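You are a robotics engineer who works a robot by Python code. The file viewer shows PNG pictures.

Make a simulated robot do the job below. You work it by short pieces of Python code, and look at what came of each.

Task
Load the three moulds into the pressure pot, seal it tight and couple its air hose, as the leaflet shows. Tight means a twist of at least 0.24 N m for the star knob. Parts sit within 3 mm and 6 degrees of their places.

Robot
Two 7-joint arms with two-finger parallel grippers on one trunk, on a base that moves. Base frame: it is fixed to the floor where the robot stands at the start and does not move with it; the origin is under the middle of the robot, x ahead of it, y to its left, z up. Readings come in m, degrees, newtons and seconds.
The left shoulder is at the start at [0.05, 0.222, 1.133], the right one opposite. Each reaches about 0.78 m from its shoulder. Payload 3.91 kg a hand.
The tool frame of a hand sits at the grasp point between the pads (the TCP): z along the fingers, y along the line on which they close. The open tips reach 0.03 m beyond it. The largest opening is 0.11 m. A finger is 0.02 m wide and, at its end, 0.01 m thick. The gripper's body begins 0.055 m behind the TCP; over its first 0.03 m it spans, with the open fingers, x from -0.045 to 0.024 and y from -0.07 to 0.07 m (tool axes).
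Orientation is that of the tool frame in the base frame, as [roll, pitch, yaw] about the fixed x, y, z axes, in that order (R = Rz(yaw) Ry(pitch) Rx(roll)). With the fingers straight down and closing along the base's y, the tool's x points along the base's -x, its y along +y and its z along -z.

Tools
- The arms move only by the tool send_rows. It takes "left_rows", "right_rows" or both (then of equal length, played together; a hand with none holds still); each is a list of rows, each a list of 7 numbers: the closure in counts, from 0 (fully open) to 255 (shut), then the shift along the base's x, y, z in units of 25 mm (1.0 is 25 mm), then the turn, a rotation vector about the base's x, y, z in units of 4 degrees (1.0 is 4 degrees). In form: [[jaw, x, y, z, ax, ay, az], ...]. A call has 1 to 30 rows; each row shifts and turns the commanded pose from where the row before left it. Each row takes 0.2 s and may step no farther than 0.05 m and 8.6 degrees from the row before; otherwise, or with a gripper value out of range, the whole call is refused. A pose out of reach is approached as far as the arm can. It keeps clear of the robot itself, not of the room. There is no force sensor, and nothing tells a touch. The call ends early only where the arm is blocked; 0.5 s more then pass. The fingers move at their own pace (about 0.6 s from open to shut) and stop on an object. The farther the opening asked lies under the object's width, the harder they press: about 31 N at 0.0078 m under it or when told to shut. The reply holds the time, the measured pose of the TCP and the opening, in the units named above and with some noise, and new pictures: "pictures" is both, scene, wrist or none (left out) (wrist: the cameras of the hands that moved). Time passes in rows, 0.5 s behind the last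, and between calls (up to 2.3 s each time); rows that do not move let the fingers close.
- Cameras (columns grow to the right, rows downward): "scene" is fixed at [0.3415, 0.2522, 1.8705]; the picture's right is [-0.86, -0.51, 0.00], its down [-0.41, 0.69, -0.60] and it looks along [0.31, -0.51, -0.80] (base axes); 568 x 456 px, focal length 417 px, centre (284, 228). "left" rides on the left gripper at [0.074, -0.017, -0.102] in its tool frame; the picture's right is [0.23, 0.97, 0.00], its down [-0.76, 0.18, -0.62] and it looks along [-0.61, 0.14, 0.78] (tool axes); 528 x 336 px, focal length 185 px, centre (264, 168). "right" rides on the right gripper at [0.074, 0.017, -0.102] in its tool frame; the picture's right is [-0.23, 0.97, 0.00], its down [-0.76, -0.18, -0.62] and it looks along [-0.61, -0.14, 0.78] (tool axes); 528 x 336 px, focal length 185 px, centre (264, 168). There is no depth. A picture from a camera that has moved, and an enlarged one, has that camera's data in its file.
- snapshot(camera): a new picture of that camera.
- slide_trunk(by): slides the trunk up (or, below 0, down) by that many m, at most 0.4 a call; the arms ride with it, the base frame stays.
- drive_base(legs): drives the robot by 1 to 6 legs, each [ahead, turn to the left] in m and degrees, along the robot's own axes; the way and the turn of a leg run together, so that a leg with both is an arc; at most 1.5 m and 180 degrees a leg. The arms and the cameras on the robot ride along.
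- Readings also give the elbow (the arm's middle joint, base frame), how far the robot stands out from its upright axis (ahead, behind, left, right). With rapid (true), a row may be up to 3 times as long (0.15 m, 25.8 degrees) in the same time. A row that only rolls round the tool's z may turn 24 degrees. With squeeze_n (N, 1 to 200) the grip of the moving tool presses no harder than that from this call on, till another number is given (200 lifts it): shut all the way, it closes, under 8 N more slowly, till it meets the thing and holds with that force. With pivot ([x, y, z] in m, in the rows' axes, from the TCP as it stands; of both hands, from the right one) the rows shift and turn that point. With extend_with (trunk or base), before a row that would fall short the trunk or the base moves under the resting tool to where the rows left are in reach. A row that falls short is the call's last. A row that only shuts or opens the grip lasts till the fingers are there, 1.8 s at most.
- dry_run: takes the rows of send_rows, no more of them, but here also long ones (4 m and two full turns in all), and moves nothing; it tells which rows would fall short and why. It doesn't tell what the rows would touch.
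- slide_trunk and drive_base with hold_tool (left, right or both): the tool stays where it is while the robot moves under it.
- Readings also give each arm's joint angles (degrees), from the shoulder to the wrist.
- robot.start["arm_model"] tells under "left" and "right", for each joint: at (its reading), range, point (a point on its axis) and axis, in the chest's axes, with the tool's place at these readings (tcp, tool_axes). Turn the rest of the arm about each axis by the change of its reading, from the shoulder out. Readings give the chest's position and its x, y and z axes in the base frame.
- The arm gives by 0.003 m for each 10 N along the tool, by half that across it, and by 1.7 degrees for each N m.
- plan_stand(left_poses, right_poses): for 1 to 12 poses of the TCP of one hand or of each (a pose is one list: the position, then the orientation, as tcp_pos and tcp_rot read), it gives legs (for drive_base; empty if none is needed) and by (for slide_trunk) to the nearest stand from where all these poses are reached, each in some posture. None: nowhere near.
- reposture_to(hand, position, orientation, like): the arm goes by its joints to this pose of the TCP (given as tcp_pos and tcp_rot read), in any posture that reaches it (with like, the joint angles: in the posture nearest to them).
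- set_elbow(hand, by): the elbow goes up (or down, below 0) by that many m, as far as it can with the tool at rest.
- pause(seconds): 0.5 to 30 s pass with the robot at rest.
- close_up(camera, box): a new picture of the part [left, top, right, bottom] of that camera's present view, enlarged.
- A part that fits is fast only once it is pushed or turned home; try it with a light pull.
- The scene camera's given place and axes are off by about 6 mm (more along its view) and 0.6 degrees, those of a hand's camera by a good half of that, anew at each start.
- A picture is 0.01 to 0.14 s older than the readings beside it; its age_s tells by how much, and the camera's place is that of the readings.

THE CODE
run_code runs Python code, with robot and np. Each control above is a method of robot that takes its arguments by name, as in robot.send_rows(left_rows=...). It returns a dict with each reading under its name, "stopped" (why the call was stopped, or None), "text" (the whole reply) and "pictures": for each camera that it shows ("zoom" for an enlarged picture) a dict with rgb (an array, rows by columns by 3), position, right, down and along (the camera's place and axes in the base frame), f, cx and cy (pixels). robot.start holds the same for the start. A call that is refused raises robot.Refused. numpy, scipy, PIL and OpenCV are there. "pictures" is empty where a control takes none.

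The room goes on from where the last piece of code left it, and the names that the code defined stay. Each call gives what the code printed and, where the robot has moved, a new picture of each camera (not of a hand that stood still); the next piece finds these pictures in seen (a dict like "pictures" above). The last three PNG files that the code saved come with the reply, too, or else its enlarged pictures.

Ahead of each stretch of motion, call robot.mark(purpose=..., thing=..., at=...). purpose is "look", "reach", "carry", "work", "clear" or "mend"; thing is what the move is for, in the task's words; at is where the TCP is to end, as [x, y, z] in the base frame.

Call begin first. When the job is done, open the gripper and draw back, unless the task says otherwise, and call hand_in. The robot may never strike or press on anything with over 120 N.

Request:
begin()

```text
The code runs in /workdir/runs/start0.
time: 0.0
left_tcp_pos: [0.4433, 0.0777, 1.1359]
left_tcp_rot: [-180.0, 0.1, -180.0]
left_grip_width: 0.1099
left_joint angles: [108.5, 22.4, -78.8, 84.3, -73.9, 109.3, -113.7]
left_elbow: [0.3166, 0.3205, 1.2232]
right_tcp_pos: [0.3256, -0.3029, 1.0823]
right_tcp_rot: [180.0, -0.1, -180.0]
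right_grip_width: 0.1102
right_joint angles: [-7.1, 122.8, 21.7, 122.0, -55.7, 83.0, -141.7]
right_elbow: [0.0876, -0.466, 1.298]
trunk travel left (down, up): [-0.375, 0.107]
robot x, y, heading: [-0.0031, -0.0026, -0.2]
stands out: [0.488, 0.293, 0.384, 0.543]
chest position: [-0.0007, 0.0002, 1.133]
chest axes: [[1.0, 0.0, 0.0], [0.0, 1.0, 0.0], [0.0, 0.0, 1.0]]
at 0 s; pictures: scene, right, left
```

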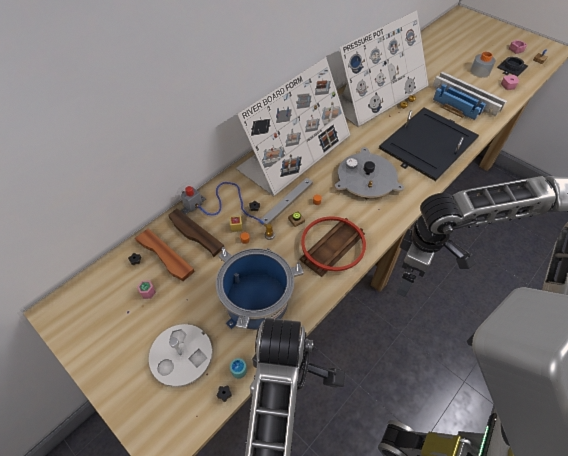

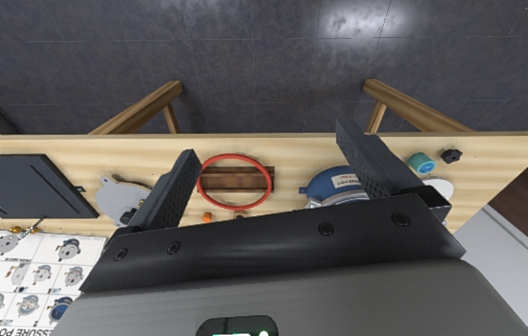

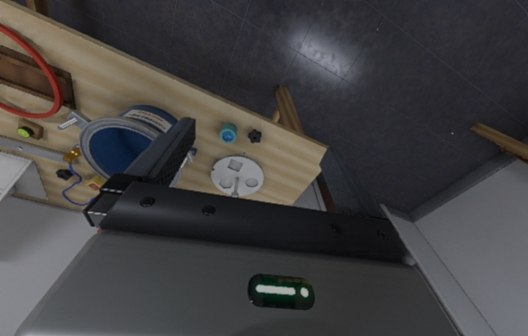

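```python
from PIL import Image
import json
print(robot.start.keys())
print(robot.start['arm_model'])
def zoom(cam, box, name=None):
    r = robot.close_up(camera=cam, box=box)
    p = r['pictures']['zoom']
    if name: Image.fromarray(p['rgb']).save(name)
    return p
z1=zoom('scene',[335,5,435,130],'leaflet.png')
print(z1['rgb'].shape, {k:v for k,v in z1.items() if k!='rgb'})
z2=zoom('scene',[120,230,320,410],'a.png')
z3=zoom('scene',[160,130,420,300],'b.png')
```

```text
dict_keys(['stopped', 'text', 'time', 'left_tcp_pos', 'left_tcp_rot', 'left_grip_width', 'left_joint angles', 'left_elbow', 'right_tcp_pos', 'right_tcp_rot', 'right_grip_width', 'right_joint angles', 'right_elbow', 'trunk travel left (down, up)', 'robot x, y, heading', 'stands out', 'chest position', 'chest axes', 'pictures', 'arm_model'])
{'left': {'at': [108.51, 22.44, -78.77, 84.3, -73.89, 109.34, -113.67], 'range': [[-66.0, 170.0], [-23.0, 147.0], [-147.0, 147.0], [2.0, 144.0], [-164.0, 164.0], [-115.0, 115.0], [-172.0, 172.0]], 'point': [[0.05, 0.1578, 0.0], [0.05, 0.2222, 0.0], [0.1283, 0.2563, 0.0262], [0.3167, 0.3177, 0.0934], [0.3685, 0.2474, 0.1292], [0.4426, 0.0782, 0.194], [0.4426, 0.0782, 0.139]], 'axis': [[0.0, -1.0, 0.0], [-0.3175, 0.0, 0.9482], [-0.8765, -0.3816, -0.2935], [0.3819, -0.18, -0.9065], [-0.3787, 0.8642, -0.3312], [0.9159, 0.4014, 0.0001], [-0.0001, 0.0, 1.0]], 'slides': [False, False, False, False, False, False, False], 'tcp': [0.4427, 0.0782, 0.004], 'tool_axes': [[-1.0, 0.0002, -0.0001], [0.0002, 1.0, 0.0], [0.0001, 0.0, -1.0]]}, 'right': {'at': [-7.14, 122.8, 21.73, 121.99, -55.75, 83.05, -141.72], 'range': [[-66.0, 170.0], [-23.0, 147.0], [-147.0, 147.0], [2.0, 144.0], [-164.0, 164.0], [-115.0, 115.0], [-172.0, 172.0]], 'point': [[0.05, -0.1578, 0.0], [0.05, -0.2222,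 0.0], [0.056, -0.2973, 0.048], [0.0892, -0.4684, 0.1638], [0.1724, -0.4238, 0.1639], [0.3249, -0.3033, 0.1402], [0.3249, -0.3033, 0.0852]], 'axis': [[0.0, -1.0, 0.0], [-0.9922, 0.0, 0.1243], [0.0673, -0.8406, 0.5375], [-0.2703, 0.5032, 0.8208], [0.7789, 0.6154, -0.1208], [-0.6199, 0.7847, 0.0005], [-0.0001, 0.0006, -1.0]], 'slides': [False, False, False, False, False, False, False], 'tcp': [0.3249, -0.3032, -0.0498], 'tool_axes': [[-1.0, -0.0004, 0.0001], [-0.0004, 1.0, 0.0006], [-0.0001, 0.0006, -1.0]]}}
(456, 568, 3) {'position': array([0.3415, 0.2522, 1.8705]), 'right': array([-0.8575, -0.5146,  0.    ]), 'down': array([-0.4121,  0.6868, -0.5987]), 'along': array([ 0.3081, -0.5134, -0.8009]), 'f': 1520.5, 'cx': -84.4, 'cy': 813.5, 'age_s': 0.108}
at 0 s; pictures: leaflet.png, a.png, b.png
```

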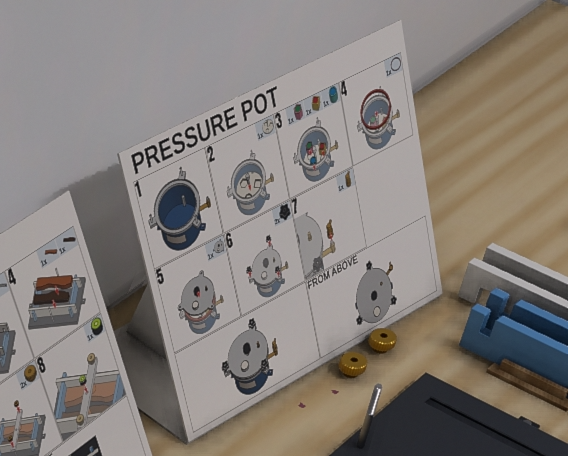

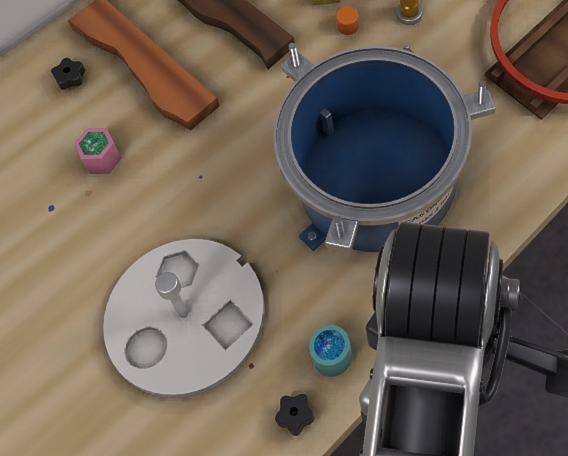

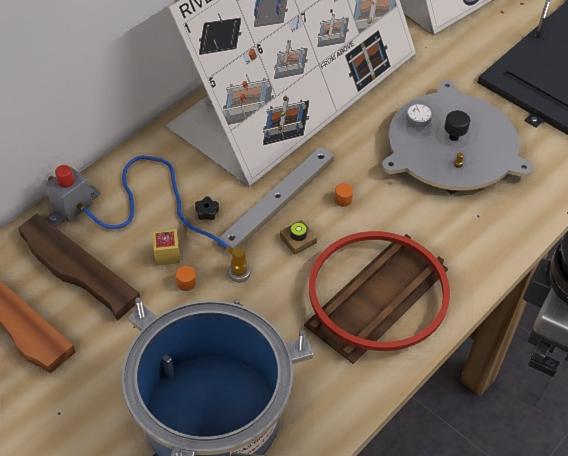

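```python
import cv2
def zs(cam, box, name, scale=2):
    p=zoom(cam,box)
    im=Image.fromarray(p['rgb']); im=im.resize((im.width*scale, im.height*scale), Image.LANCZOS); im.save(name); return p
zs('scene',[338,28,393,80],'l1.png')
zs('scene',[375,15,430,67],'l2.png')
zs('scene',[350,62,425,122],'l3.png')
```

```text
at 0 s; pictures: l1.png, l2.png, l3.png
```

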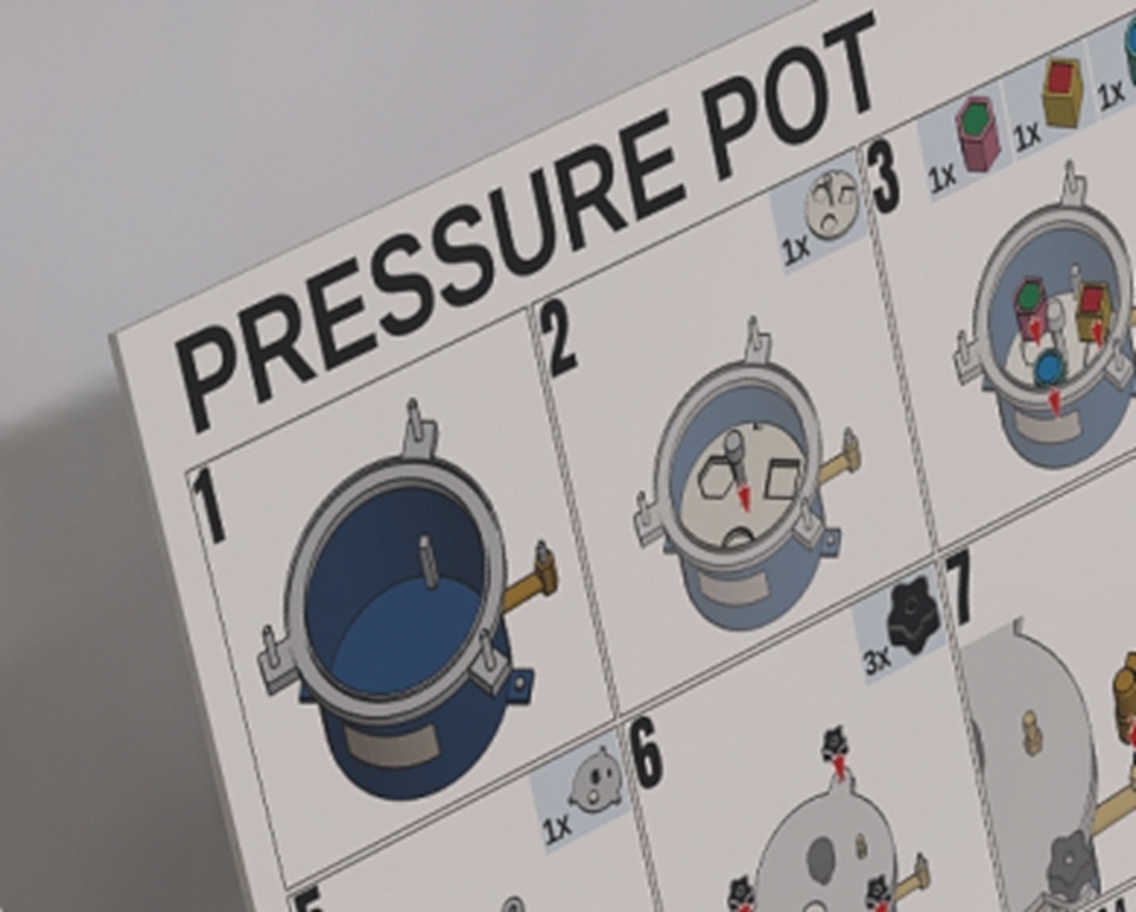

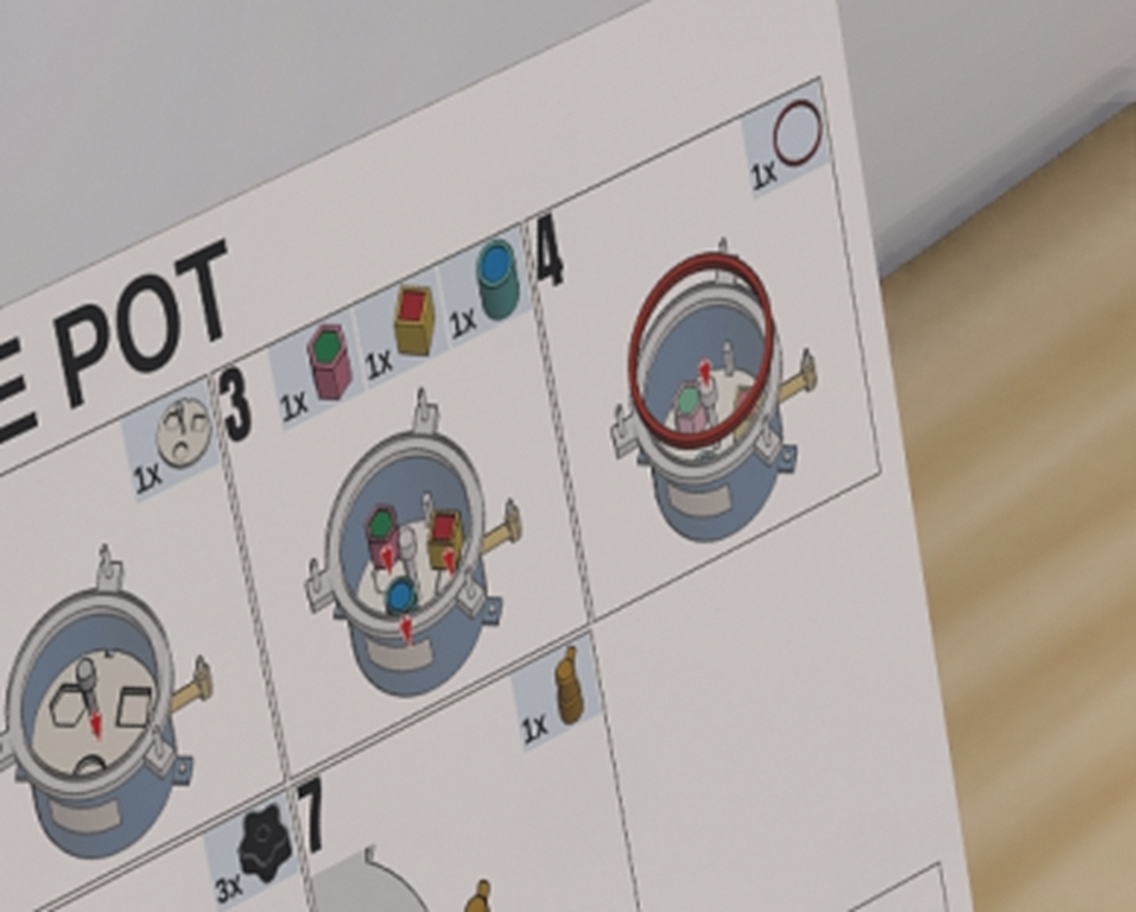

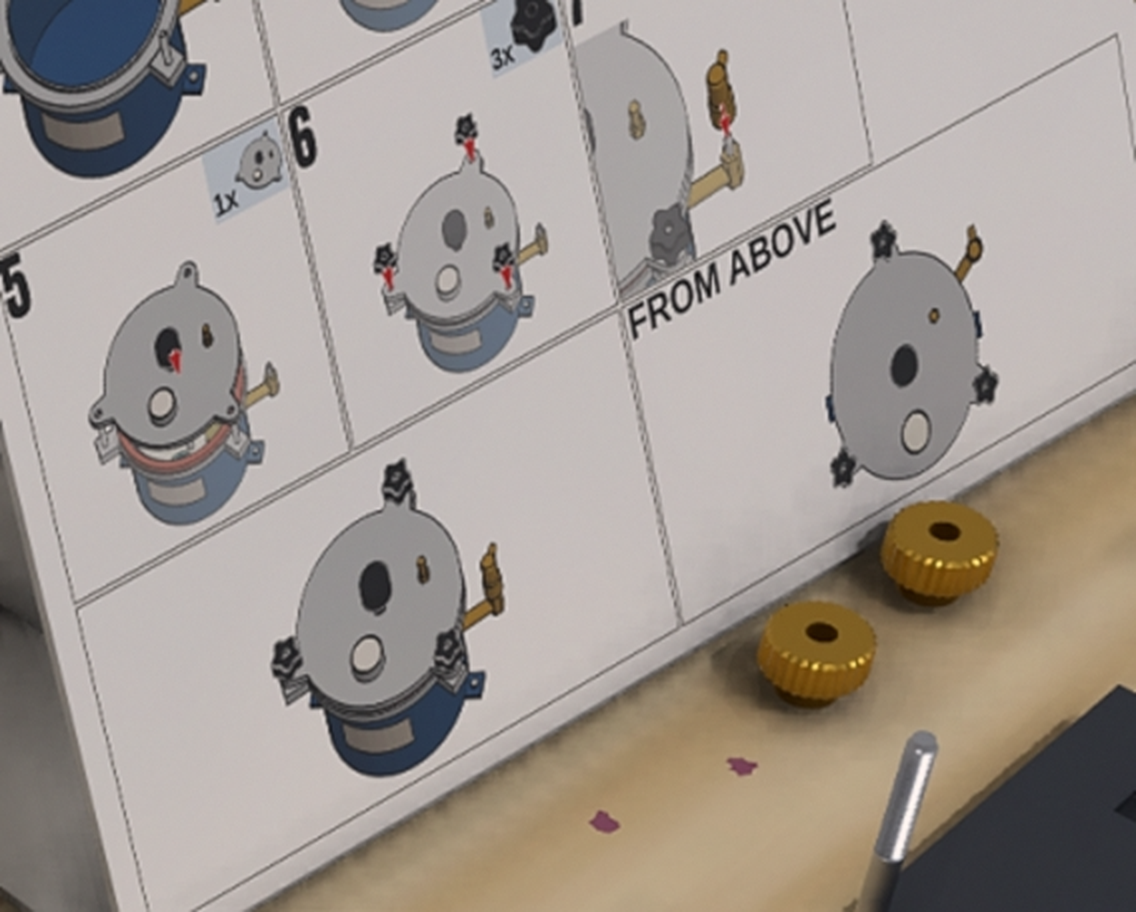

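```python
zs('scene',[208,235,312,335],'p1.png')
zs('scene',[140,318,250,408],'p2.png')
zs('scene',[215,180,310,256],'p3.png')
```

```text
at 0 s; pictures: p1.png, p2.png, p3.png
```

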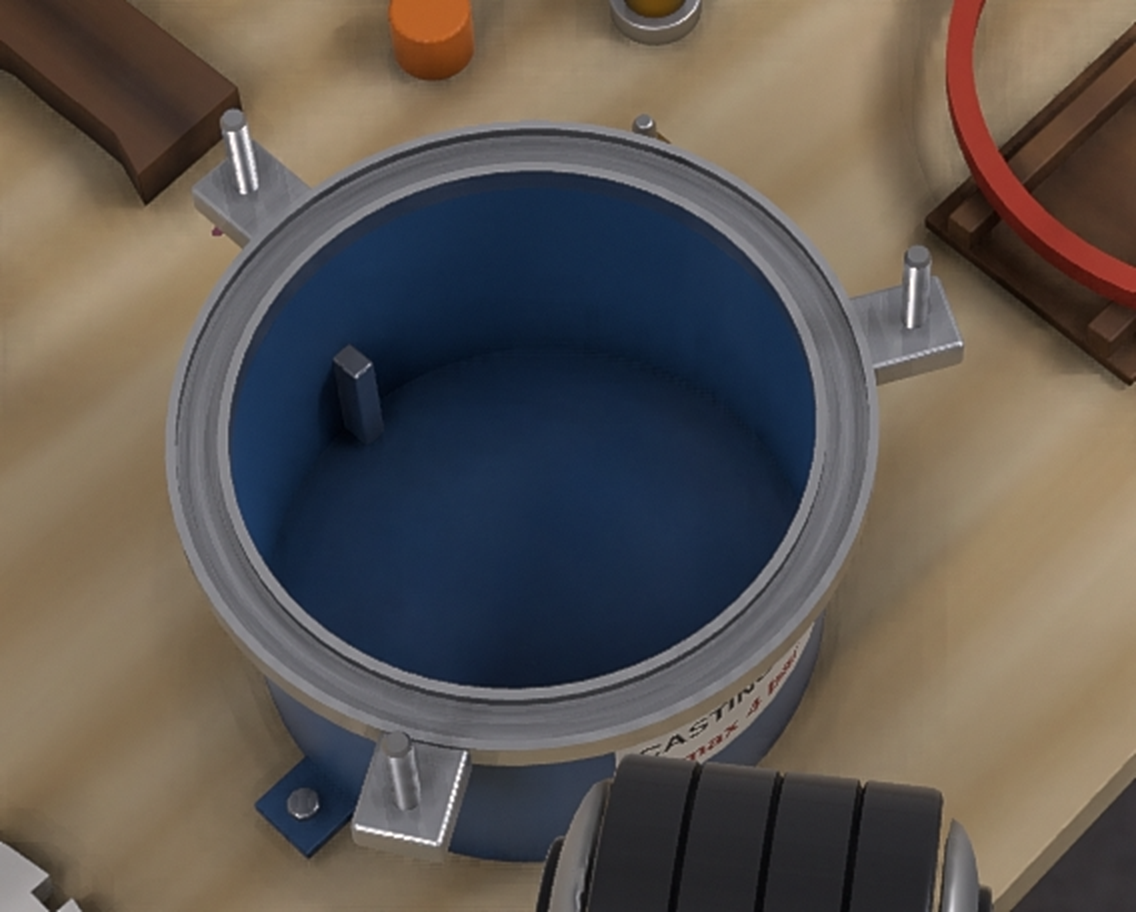

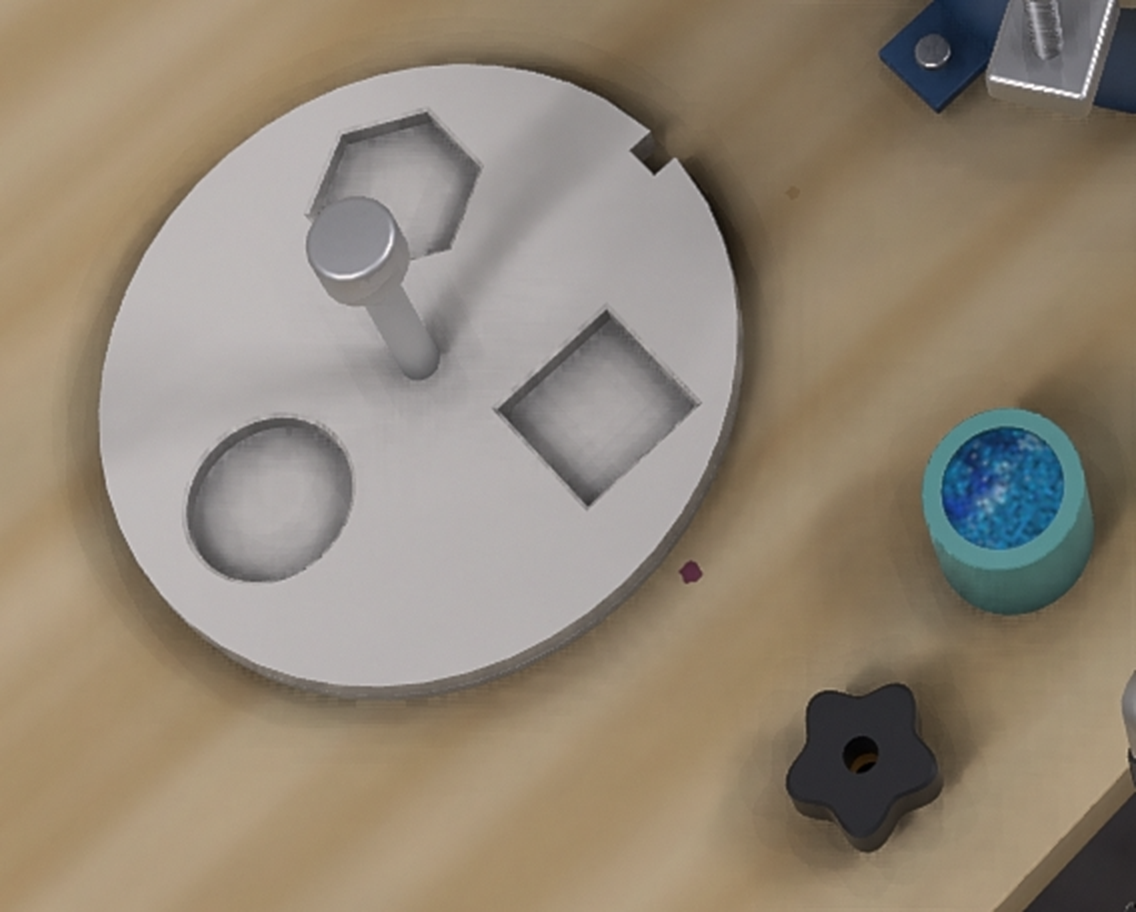

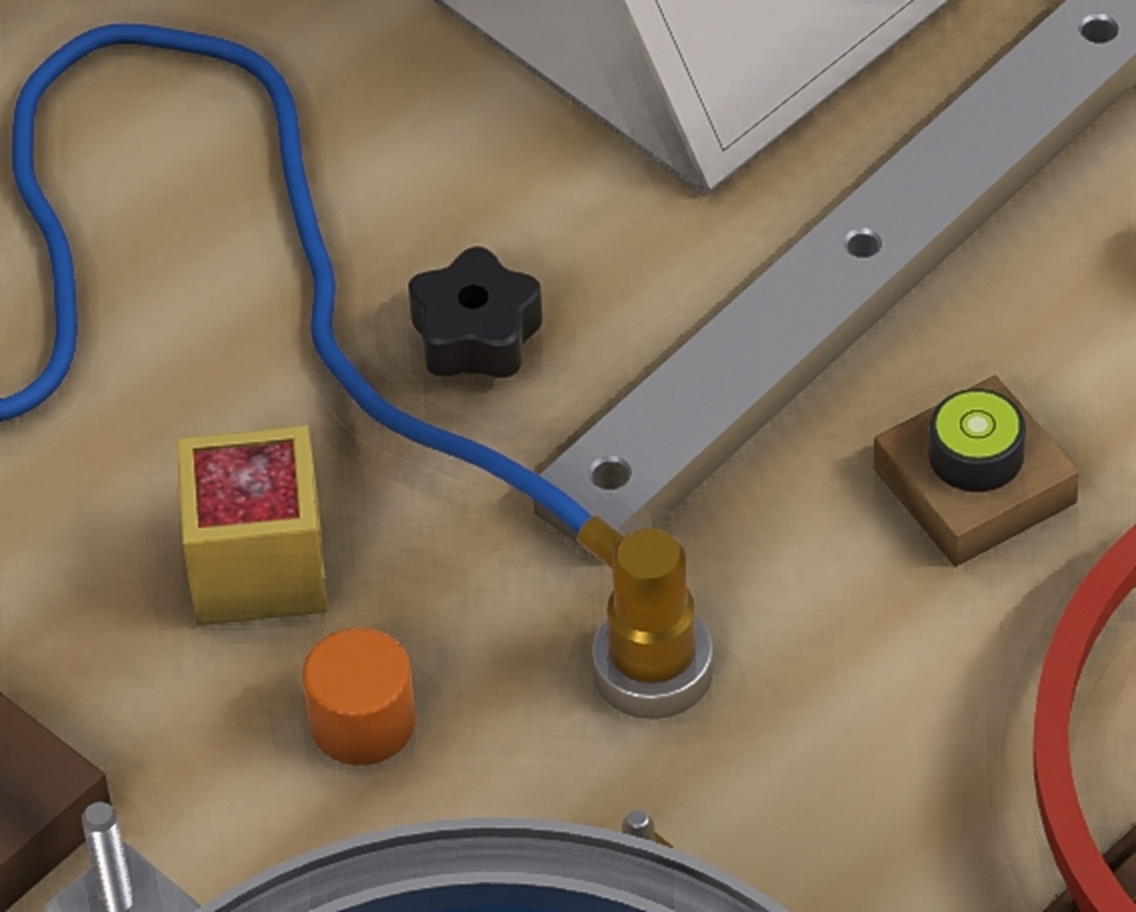

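```python
zs('scene',[325,140,415,210],'p4.png')
zs('scene',[290,205,380,282],'p5.png')
zs('scene',[115,240,195,305],'p6.png')
```

```text
at 0 s; pictures: p4.png, p5.png, p6.png
```

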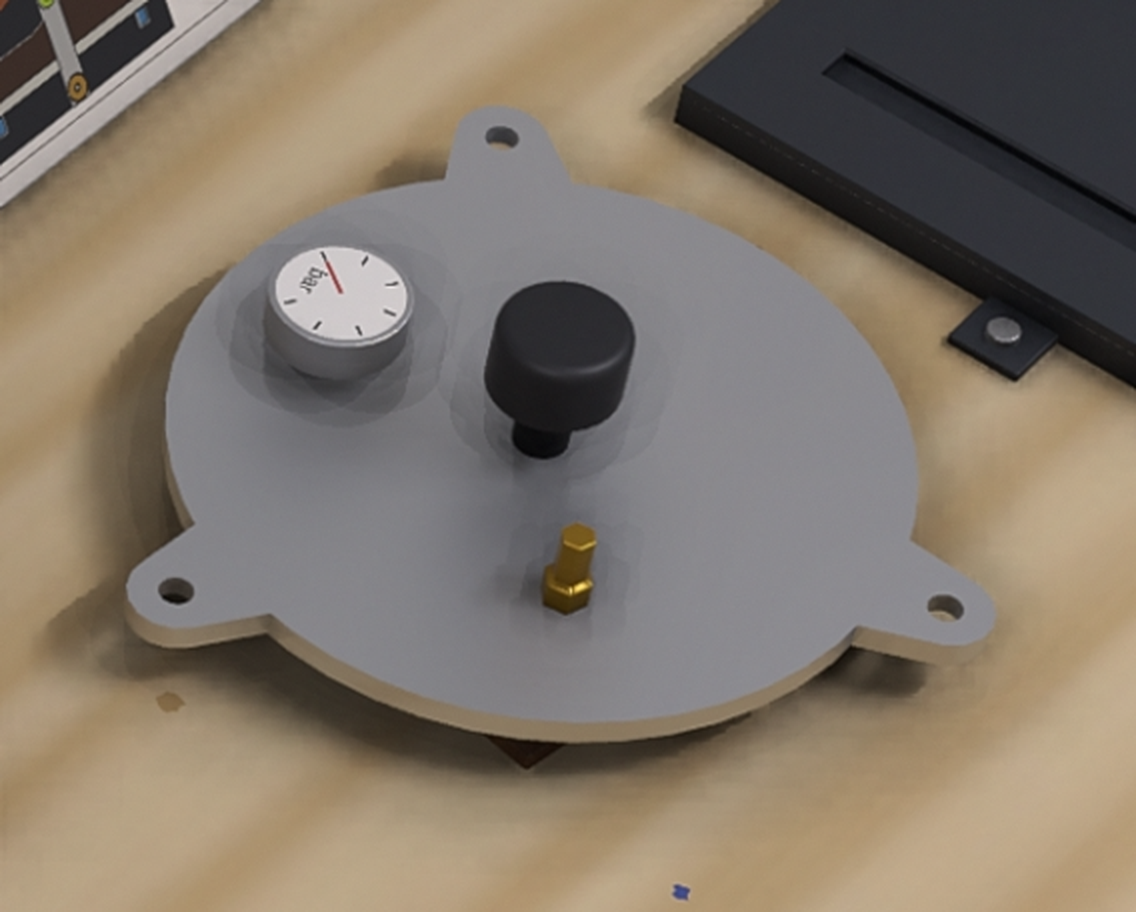

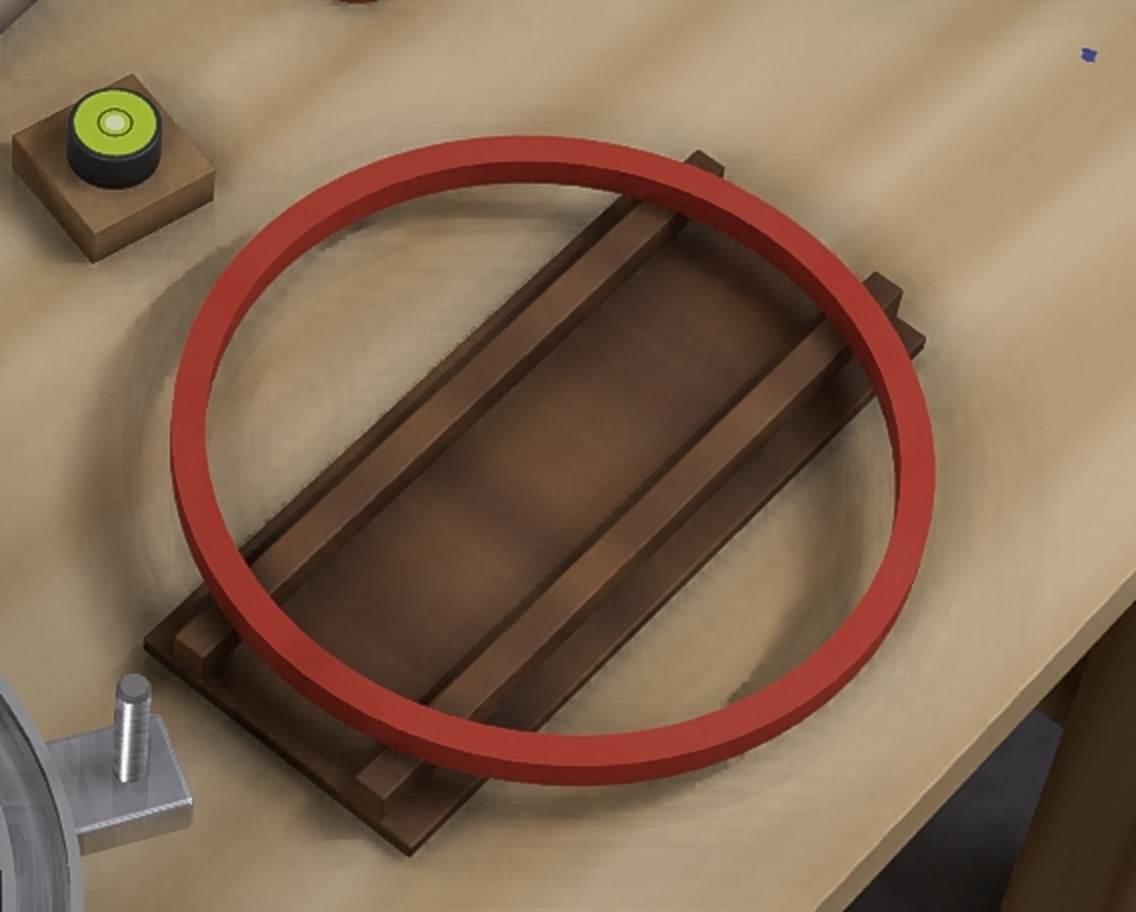

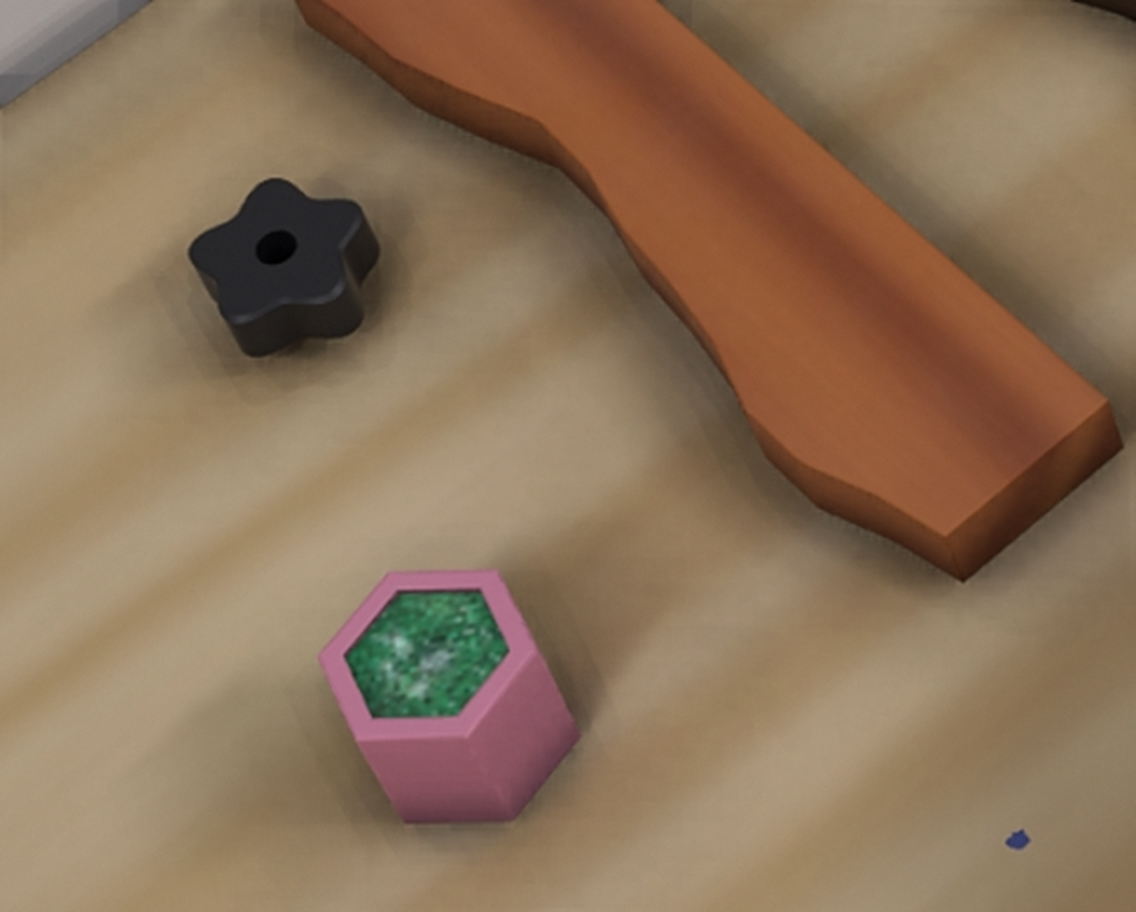

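```python
P={}
def zs(cam, box, name, scale=2):
    p=zoom(cam,box)
    im=Image.fromarray(p['rgb']); im=im.resize((im.width*scale, im.height*scale), Image.LANCZOS); im.save(name+'.png')
    q=dict(p); q['rgb']=np.array(im); q['f']=p['f']*scale; q['cx']=p['cx']*scale; q['cy']=p['cy']*scale
    q['cam']=cam
    P[name]=q
    return q
for n,b in [('p1',[208,235,312,335]),('p2',[140,318,250,408]),('p3',[215,180,310,256]),('p4',[325,140,415,210]),('p5',[290,205,380,282]),('p6',[115,240,195,305])]:
    zs('scene',b,n)
zs('left',[195,110,335,205],'L1')
zs('left',[40,95,200,215],'L2')
zs('right',[180,135,360,235],'R1')
for k in ['L1','L2','R1']: print(k,{a:b for a,b in P[k].items() if a!='rgb'})
print({k:v for k,v in robot.start['pictures']['left'].items() if k!='rgb'})
```

```text
L1 {'position': array([0.369 , 0.0609, 1.2394]), 'right': array([-2.256e-01,  9.742e-01,  3.000e-04]), 'down': array([0.7613, 0.1762, 0.624 ]), 'along': array([ 0.6079,  0.141 , -0.7814]), 'f': 1311.2, 'cx': 521.0, 'cy': 410.2, 'age_s': 0.036, 'cam': 'left'}
L2 {'position': array([0.369 , 0.0609, 1.2394]), 'right': array([-2.256e-01,  9.742e-01,  3.000e-04]), 'down': array([0.7613, 0.1762, 0.624 ]), 'along': array([ 0.6079,  0.141 , -0.7814]), 'f': 1038.0, 'cx': 1334.4, 'cy': 408.8, 'age_s': 0.036, 'cam': 'left'}
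R1 {'position': array([ 0.2516, -0.2854,  1.1856]), 'right': array([0.2279, 0.9737, 0.0023]), 'down': array([ 0.7608, -0.1795,  0.6236]), 'along': array([ 0.6077, -0.1403, -0.7817]), 'f': 1087.4, 'cx': 492.8, 'cy': 236.2, 'age_s': 0.051, 'cam': 'right'}
{'position': array([0.369 , 0.0609, 1.2394]), 'right': array([-2.256e-01,  9.742e-01,  3.000e-04]), 'down': array([0.7613, 0.1762, 0.624 ]), 'along': array([ 0.6079,  0.141 , -0.7814]), 'f': 185.4, 'cx': 264.0, 'cy': 168.0, 'age_s': 0.036}
at 0 s; pictures: L1.png, L2.png, R1.png
```

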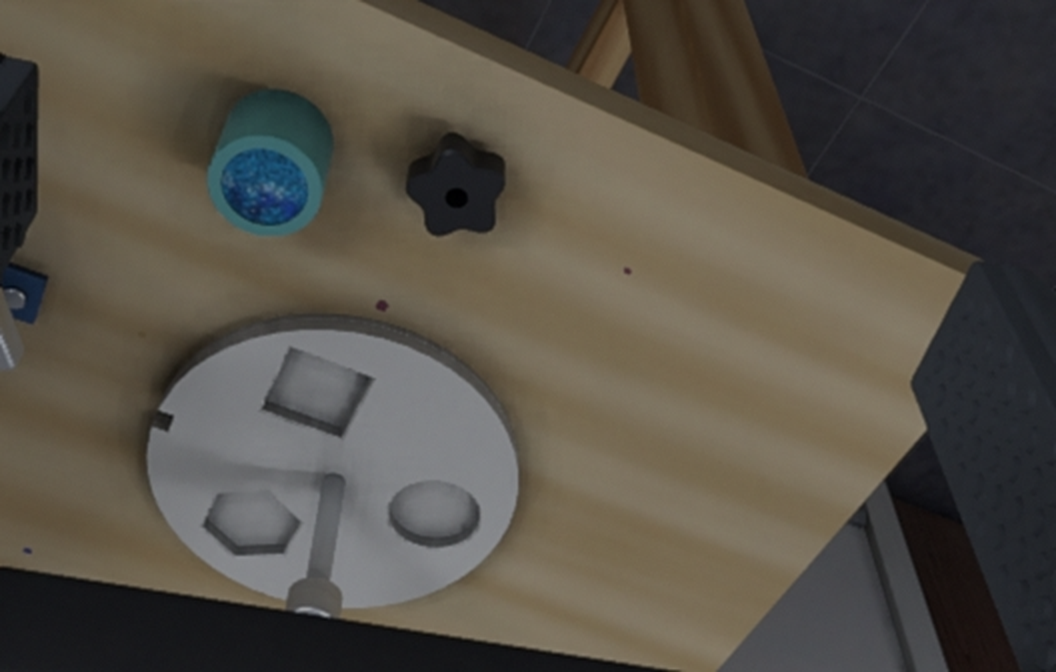

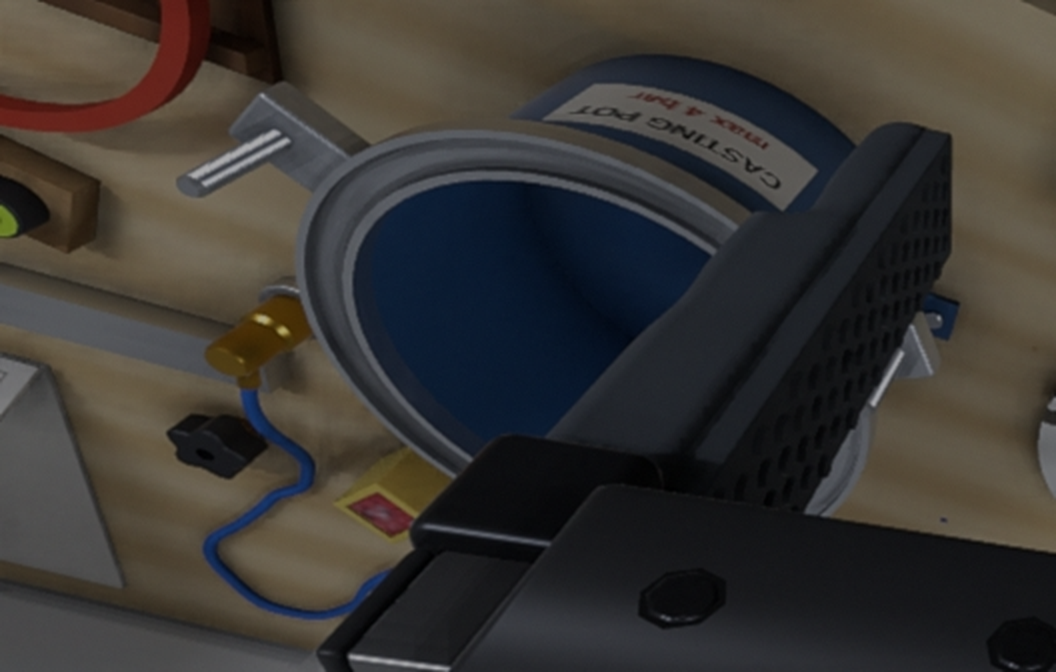

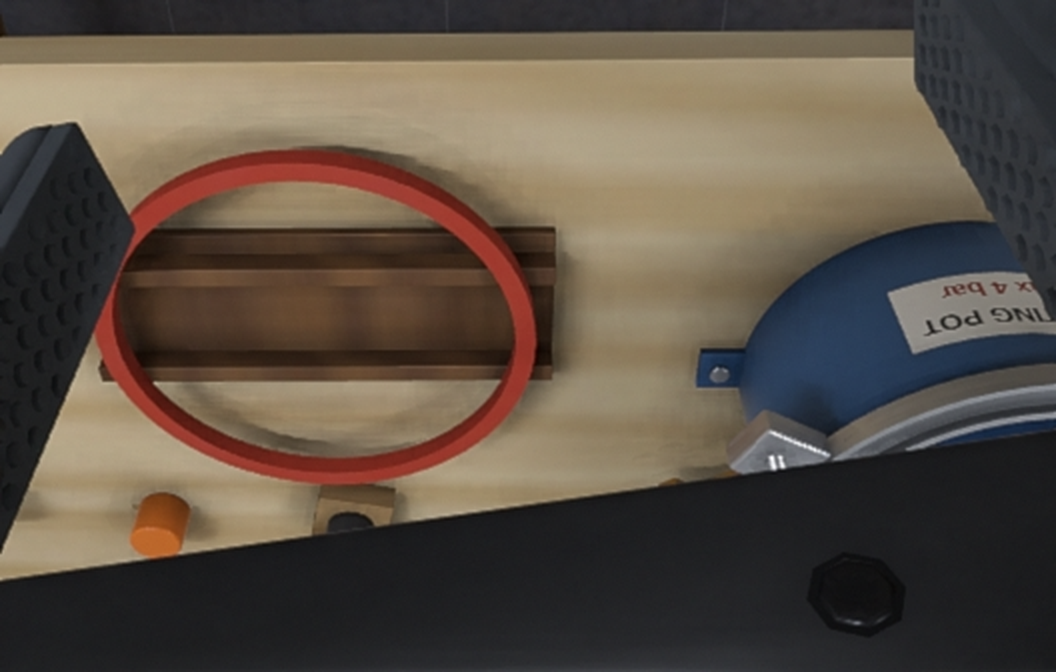

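```python
np.set_printoptions(precision=4, suppress=True)
def ray(p,u,v):
    if isinstance(p,str): p=P[p]
    d=p['along']+p['right']*(u-p['cx'])/p['f']+p['down']*(v-p['cy'])/p['f']
    return np.array(p['position']), d/np.linalg.norm(d)
def onz(p,u,v,z):
    o,d=ray(p,u,v); return o+d*(z-o[2])/d[2]
def proj(p,X):
    if isinstance(p,str): p=P[p]
    X=np.asarray(X)-p['position']
    z=X@p['along']
    return np.stack([p['cx']+p['f']*(X@p['right'])/z, p['cy']+p['f']*(X@p['down'])/z],-1)
def tri(*obs):
    A=np.zeros((3,3)); b=np.zeros(3); rs=[]
    for o in obs:
        c,d=ray(*o); M=np.eye(3)-np.outer(d,d); A+=M; b+=M@c; rs.append((c,M))
    X=np.linalg.solve(A,b)
    return X,[round(float(np.linalg.norm(M@(X-c))),4) for c,M in rs]
print('spot',tri(('p2',691,572),('L1',381,305)))
print('spot2',tri(('p6',1017,840),('L1',27,550)))
print('spot3',tri(('p2',792,192),('L1',142,334)))
print('knobA top',tri(('p2',860,754),('L1',456,198)))
print('cyl top',tri(('p2',1003,488),('L1',265,186)))
print('sq c1',tri(('p2',606,306),('L1',262,408)))
print('sq c2',tri(('p2',700,404),('L1',290,347)))
print('sq c3',tri(('p2',588,508),('L1',375,378)))
print('sq c4',tri(('p2',495,409),('L1',343,437)))
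print('bolt',tri(('p2',932,50),('L1',14,299)))
print('studR top',tri(('p1',917,257),('L2',190,186)))
print('coupler top',tri(('p3',648,553),('L2',226,360)))
print('knobB top',tri(('p3',473,296),('L2',205,454)))
print('sqmould top',tri(('p3',247,482),('L2',382,513)))
print('rack corner',tri(('p5',411,851),('R1',555,229)))
print('rack corner',tri(('p5',145,641),('R1',552,379)))
```

```text
spot (array([0.6816, 0.0682, 0.7899]), [0.006, 0.006])
spot2 (array([ 0.8674, -0.0759,  0.7802]), [0.0036, 0.0036])
spot3 (array([ 0.7256, -0.0292,  0.7785]), [0.0051, 0.0051])
knobA top (array([0.6105, 0.0867, 0.8182]), [0.0065, 0.0065])
cyl top (array([0.6181, 0.0179, 0.8213]), [0.0063, 0.0063])
sq c1 (array([0.7417, 0.026 , 0.7956]), [0.006, 0.006])
sq c2 (array([0.7034, 0.0346, 0.7996]), [0.0057, 0.0057])
sq c3 (array([0.7097, 0.0712, 0.8027]), [0.0061, 0.0061])
sq c4 (array([0.7476, 0.0628, 0.7989]), [0.006, 0.006])
bolt (array([ 0.7171, -0.0819,  0.7804]), [0.0047, 0.0047])
studR top (array([ 0.6132, -0.2782,  0.9182]), [0.0017, 0.0017])
coupler top (array([ 0.7872, -0.4033,  0.823 ]), [0.0018, 0.0018])
knobB top (array([ 0.888 , -0.47  ,  0.7983]), [0.0019, 0.0019])
sqmould top (array([ 0.8969, -0.3732,  0.8137]), [0.001, 0.001])
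rack corner (array([ 0.5614, -0.3316,  0.7982]), [0.0068, 0.0068])
rack corner (array([ 0.6491, -0.3497,  0.8037]), [0.0047, 0.0047])
at 0 s; pictures: none, as the robot has not moved
```

```python
S0=robot.snapshot(camera='scene')['pictures']['scene']; S0=dict(S0); S0['cam']='scene'; P['S0']=S0
def ortho(p,z,x0,x1,y0,y1,res,name=None,grid=0.1):
    if isinstance(p,str): p=P[p]
    xs=np.arange(x1,x0,-res); ys=np.arange(y1,y0,-res)
    X,Y=np.meshgrid(xs,ys,indexing='ij')
    uv=proj(p,np.stack([X,Y,np.full_like(X,z)],-1)).astype(np.float32)-0.5
    im=cv2.remap(p['rgb'],uv[...,0],uv[...,1],cv2.INTER_CUBIC)
    if grid:
        for x in np.arange(np.ceil(x0/grid)*grid,x1,grid):
            r=int(round((x1-x)/res)); cv2.line(im,(0,r),(im.shape[1],r),(0,255,255),1); cv2.putText(im,'%.2f'%x,(2,r-2),0,0.4,(255,255,0),1)
        for y in np.arange(np.ceil(y0/grid)*grid,y1,grid):
            c=int(round((y1-y)/res)); cv2.line(im,(c,0),(c,im.shape[0]),(0,255,255),1); cv2.putText(im,'%.2f'%y,(c+2,12),0,0.4,(255,255,0),1)
    if name: Image.fromarray(im).save(name+'.png')
    return im
ortho('S0',0.78,0.3,1.3,-1.3,0.4,0.0013,'top')
zs('scene',[385,200,480,290],'g1')
zs('scene',[360,260,568,456],'g2')
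```

```text
at 0 s; pictures: top.png, g1.png, g2.png
```

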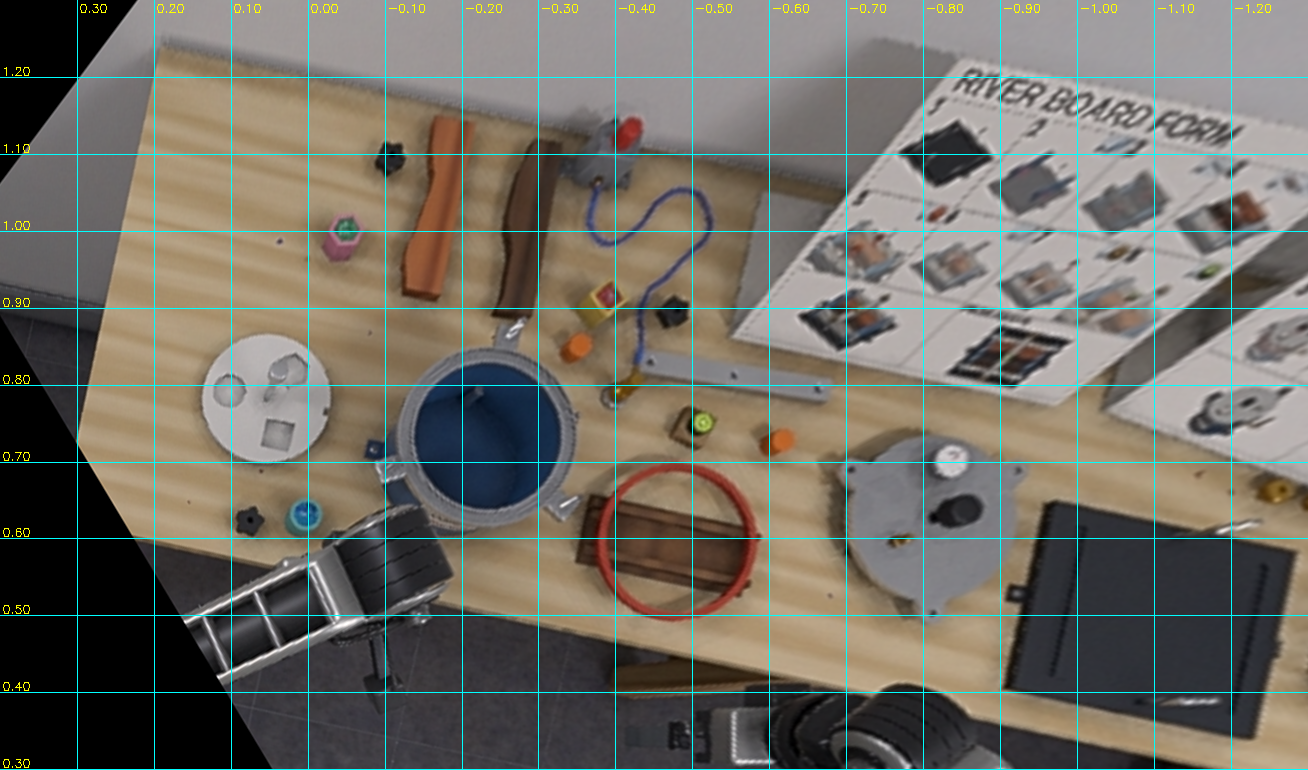

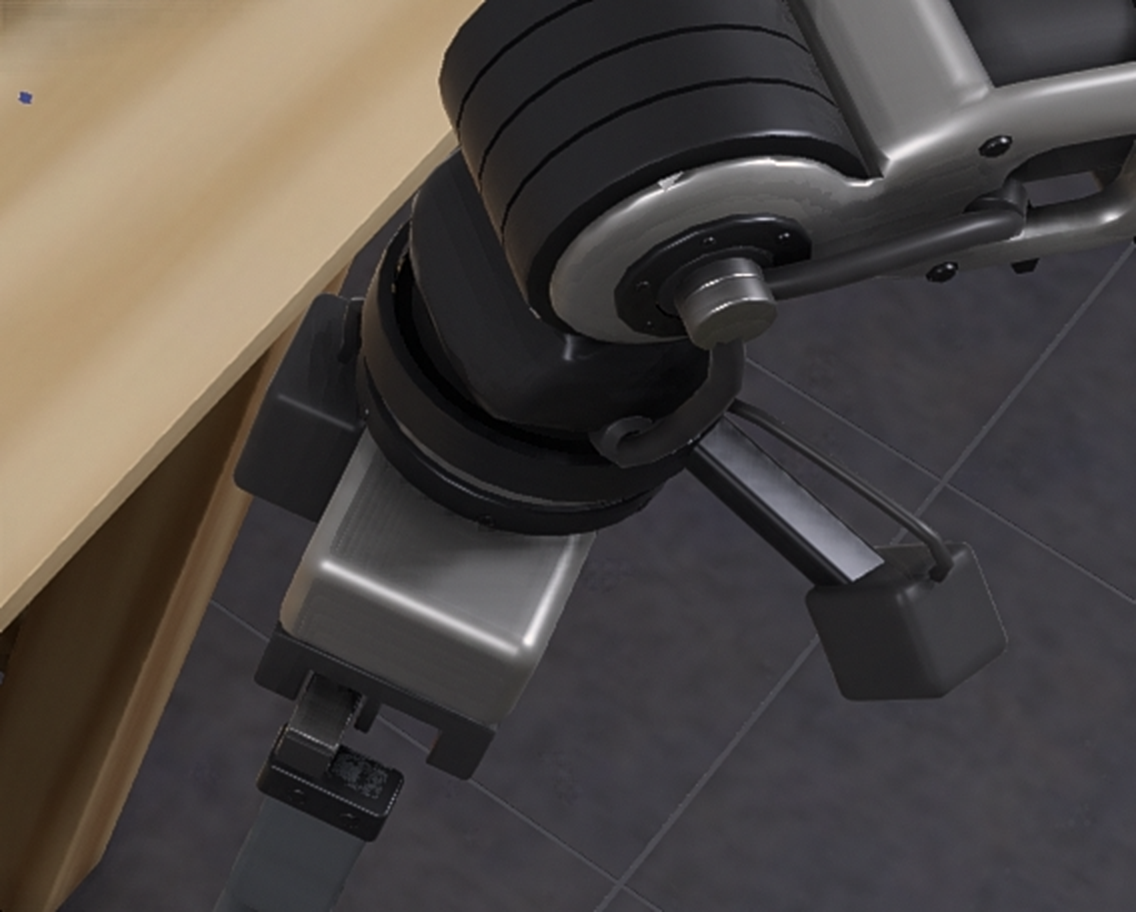

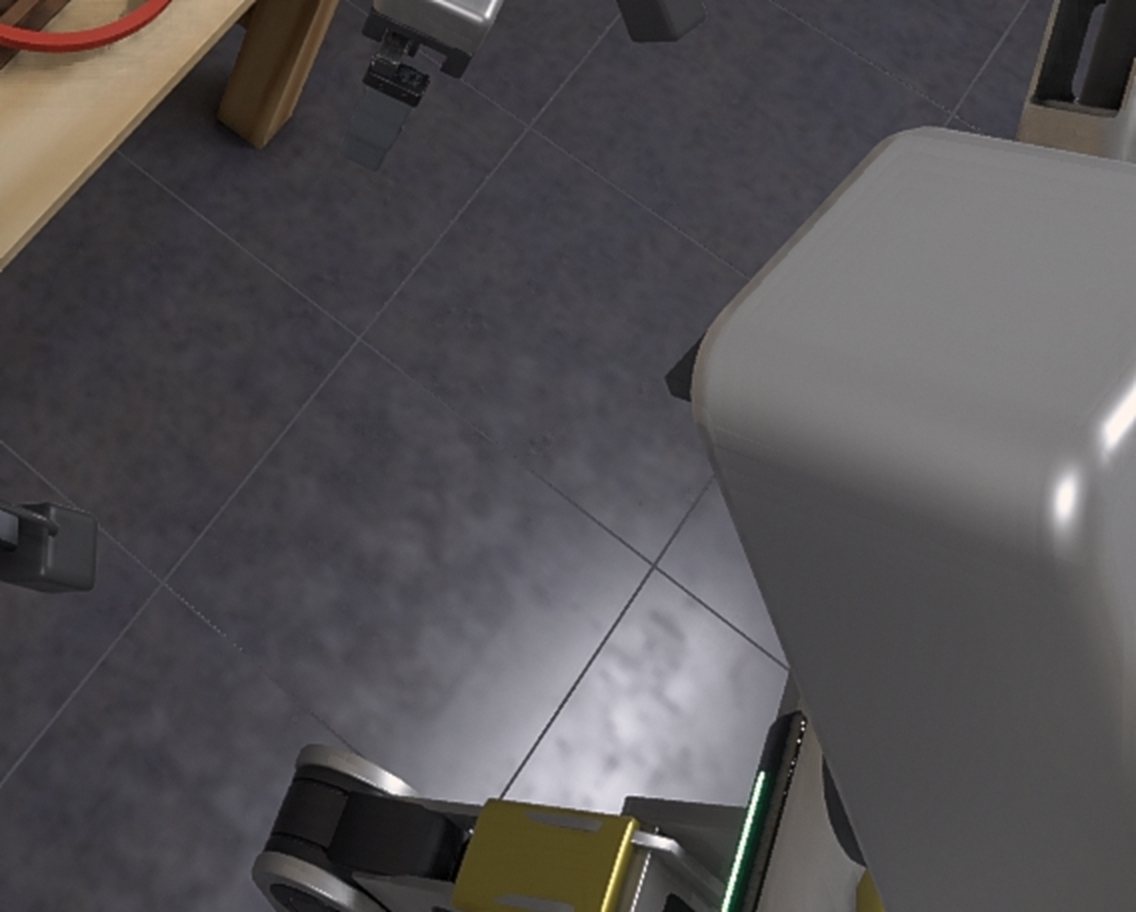

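```python
print('leg foot',onz('g2',260,147,0),onz('g2',218,120,0),onz('g2',293,115,0))
for z in [0.05,0.1,0.2,0.4]: print('wheel',z,onz('g2',255,870,z),onz('g2',305,747,z), 'yellow',onz('g2',490,800,z), 'led',onz('g2',790,715,z))
for z in [1.0,1.2,1.3,1.4,1.5]: print('head',z,onz('g2',693,390,z),onz('g2',900,130,z),'blk',onz('g2',668,380,z))
print('edge',onz('p5',812,912,0.78),onz('p5',1136,572,0.78),onz('p2',995,912,0.78),onz('p2',1125,775,0.78))
zs('left',[150,0,528,240],'L3')
zs('right',[60,0,470,200],'R3')
zs('scene',[350,370,568,456],'g3')
```

```text
leg foot [ 0.4428 -0.8523  0.    ] [ 0.4952 -0.8593  0.    ] [ 0.4274 -0.9072  0.    ]
wheel 0.05 [ 0.1732 -0.1876  0.05  ] [ 0.1741 -0.2991  0.05  ] yellow [ 0.0217 -0.3413  0.05  ] led [-0.1815 -0.543   0.05  ]
wheel 0.1 [ 0.1778 -0.1755  0.1   ] [ 0.1787 -0.284   0.1   ] yellow [ 0.0305 -0.325   0.1   ] led [-0.1672 -0.5212  0.1   ]
wheel 0.2 [ 0.1871 -0.1514  0.2   ] [ 0.1879 -0.2537  0.2   ] yellow [ 0.0481 -0.2924  0.2   ] led [-0.1384 -0.4775  0.2   ]
wheel 0.4 [ 0.2056 -0.1031  0.4   ] [ 0.2063 -0.1931  0.4   ] yellow [ 0.0832 -0.2272  0.4   ] led [-0.081  -0.3901  0.4   ]
head 1.0 [ 0.1662 -0.2479  1.    ] [ 0.1147 -0.4374  1.    ] blk [ 0.1775 -0.2467  1.    ]
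head 1.2 [ 0.2065 -0.133   1.2   ] [ 0.1668 -0.279   1.2   ] blk [ 0.2152 -0.1321  1.2   ]
head 1.3 [ 0.2266 -0.0755  1.3   ] [ 0.1929 -0.1998  1.3   ] blk [ 0.234  -0.0748  1.3   ]
head 1.4 [ 0.2468 -0.0181  1.4   ] [ 0.2189 -0.1205  1.4   ] blk [ 0.2529 -0.0175  1.4   ]
head 1.5 [0.2669 0.0393 1.5   ] [ 0.245  -0.0413  1.5   ] blk [0.2717 0.0399 1.5   ]
edge [ 0.4748 -0.3844  0.78  ] [ 0.4451 -0.5213  0.78  ] [0.5747 0.0886 0.78  ] [0.5654 0.0456 0.78  ]
at 0 s; pictures: L3.png, R3.png, g3.png
```

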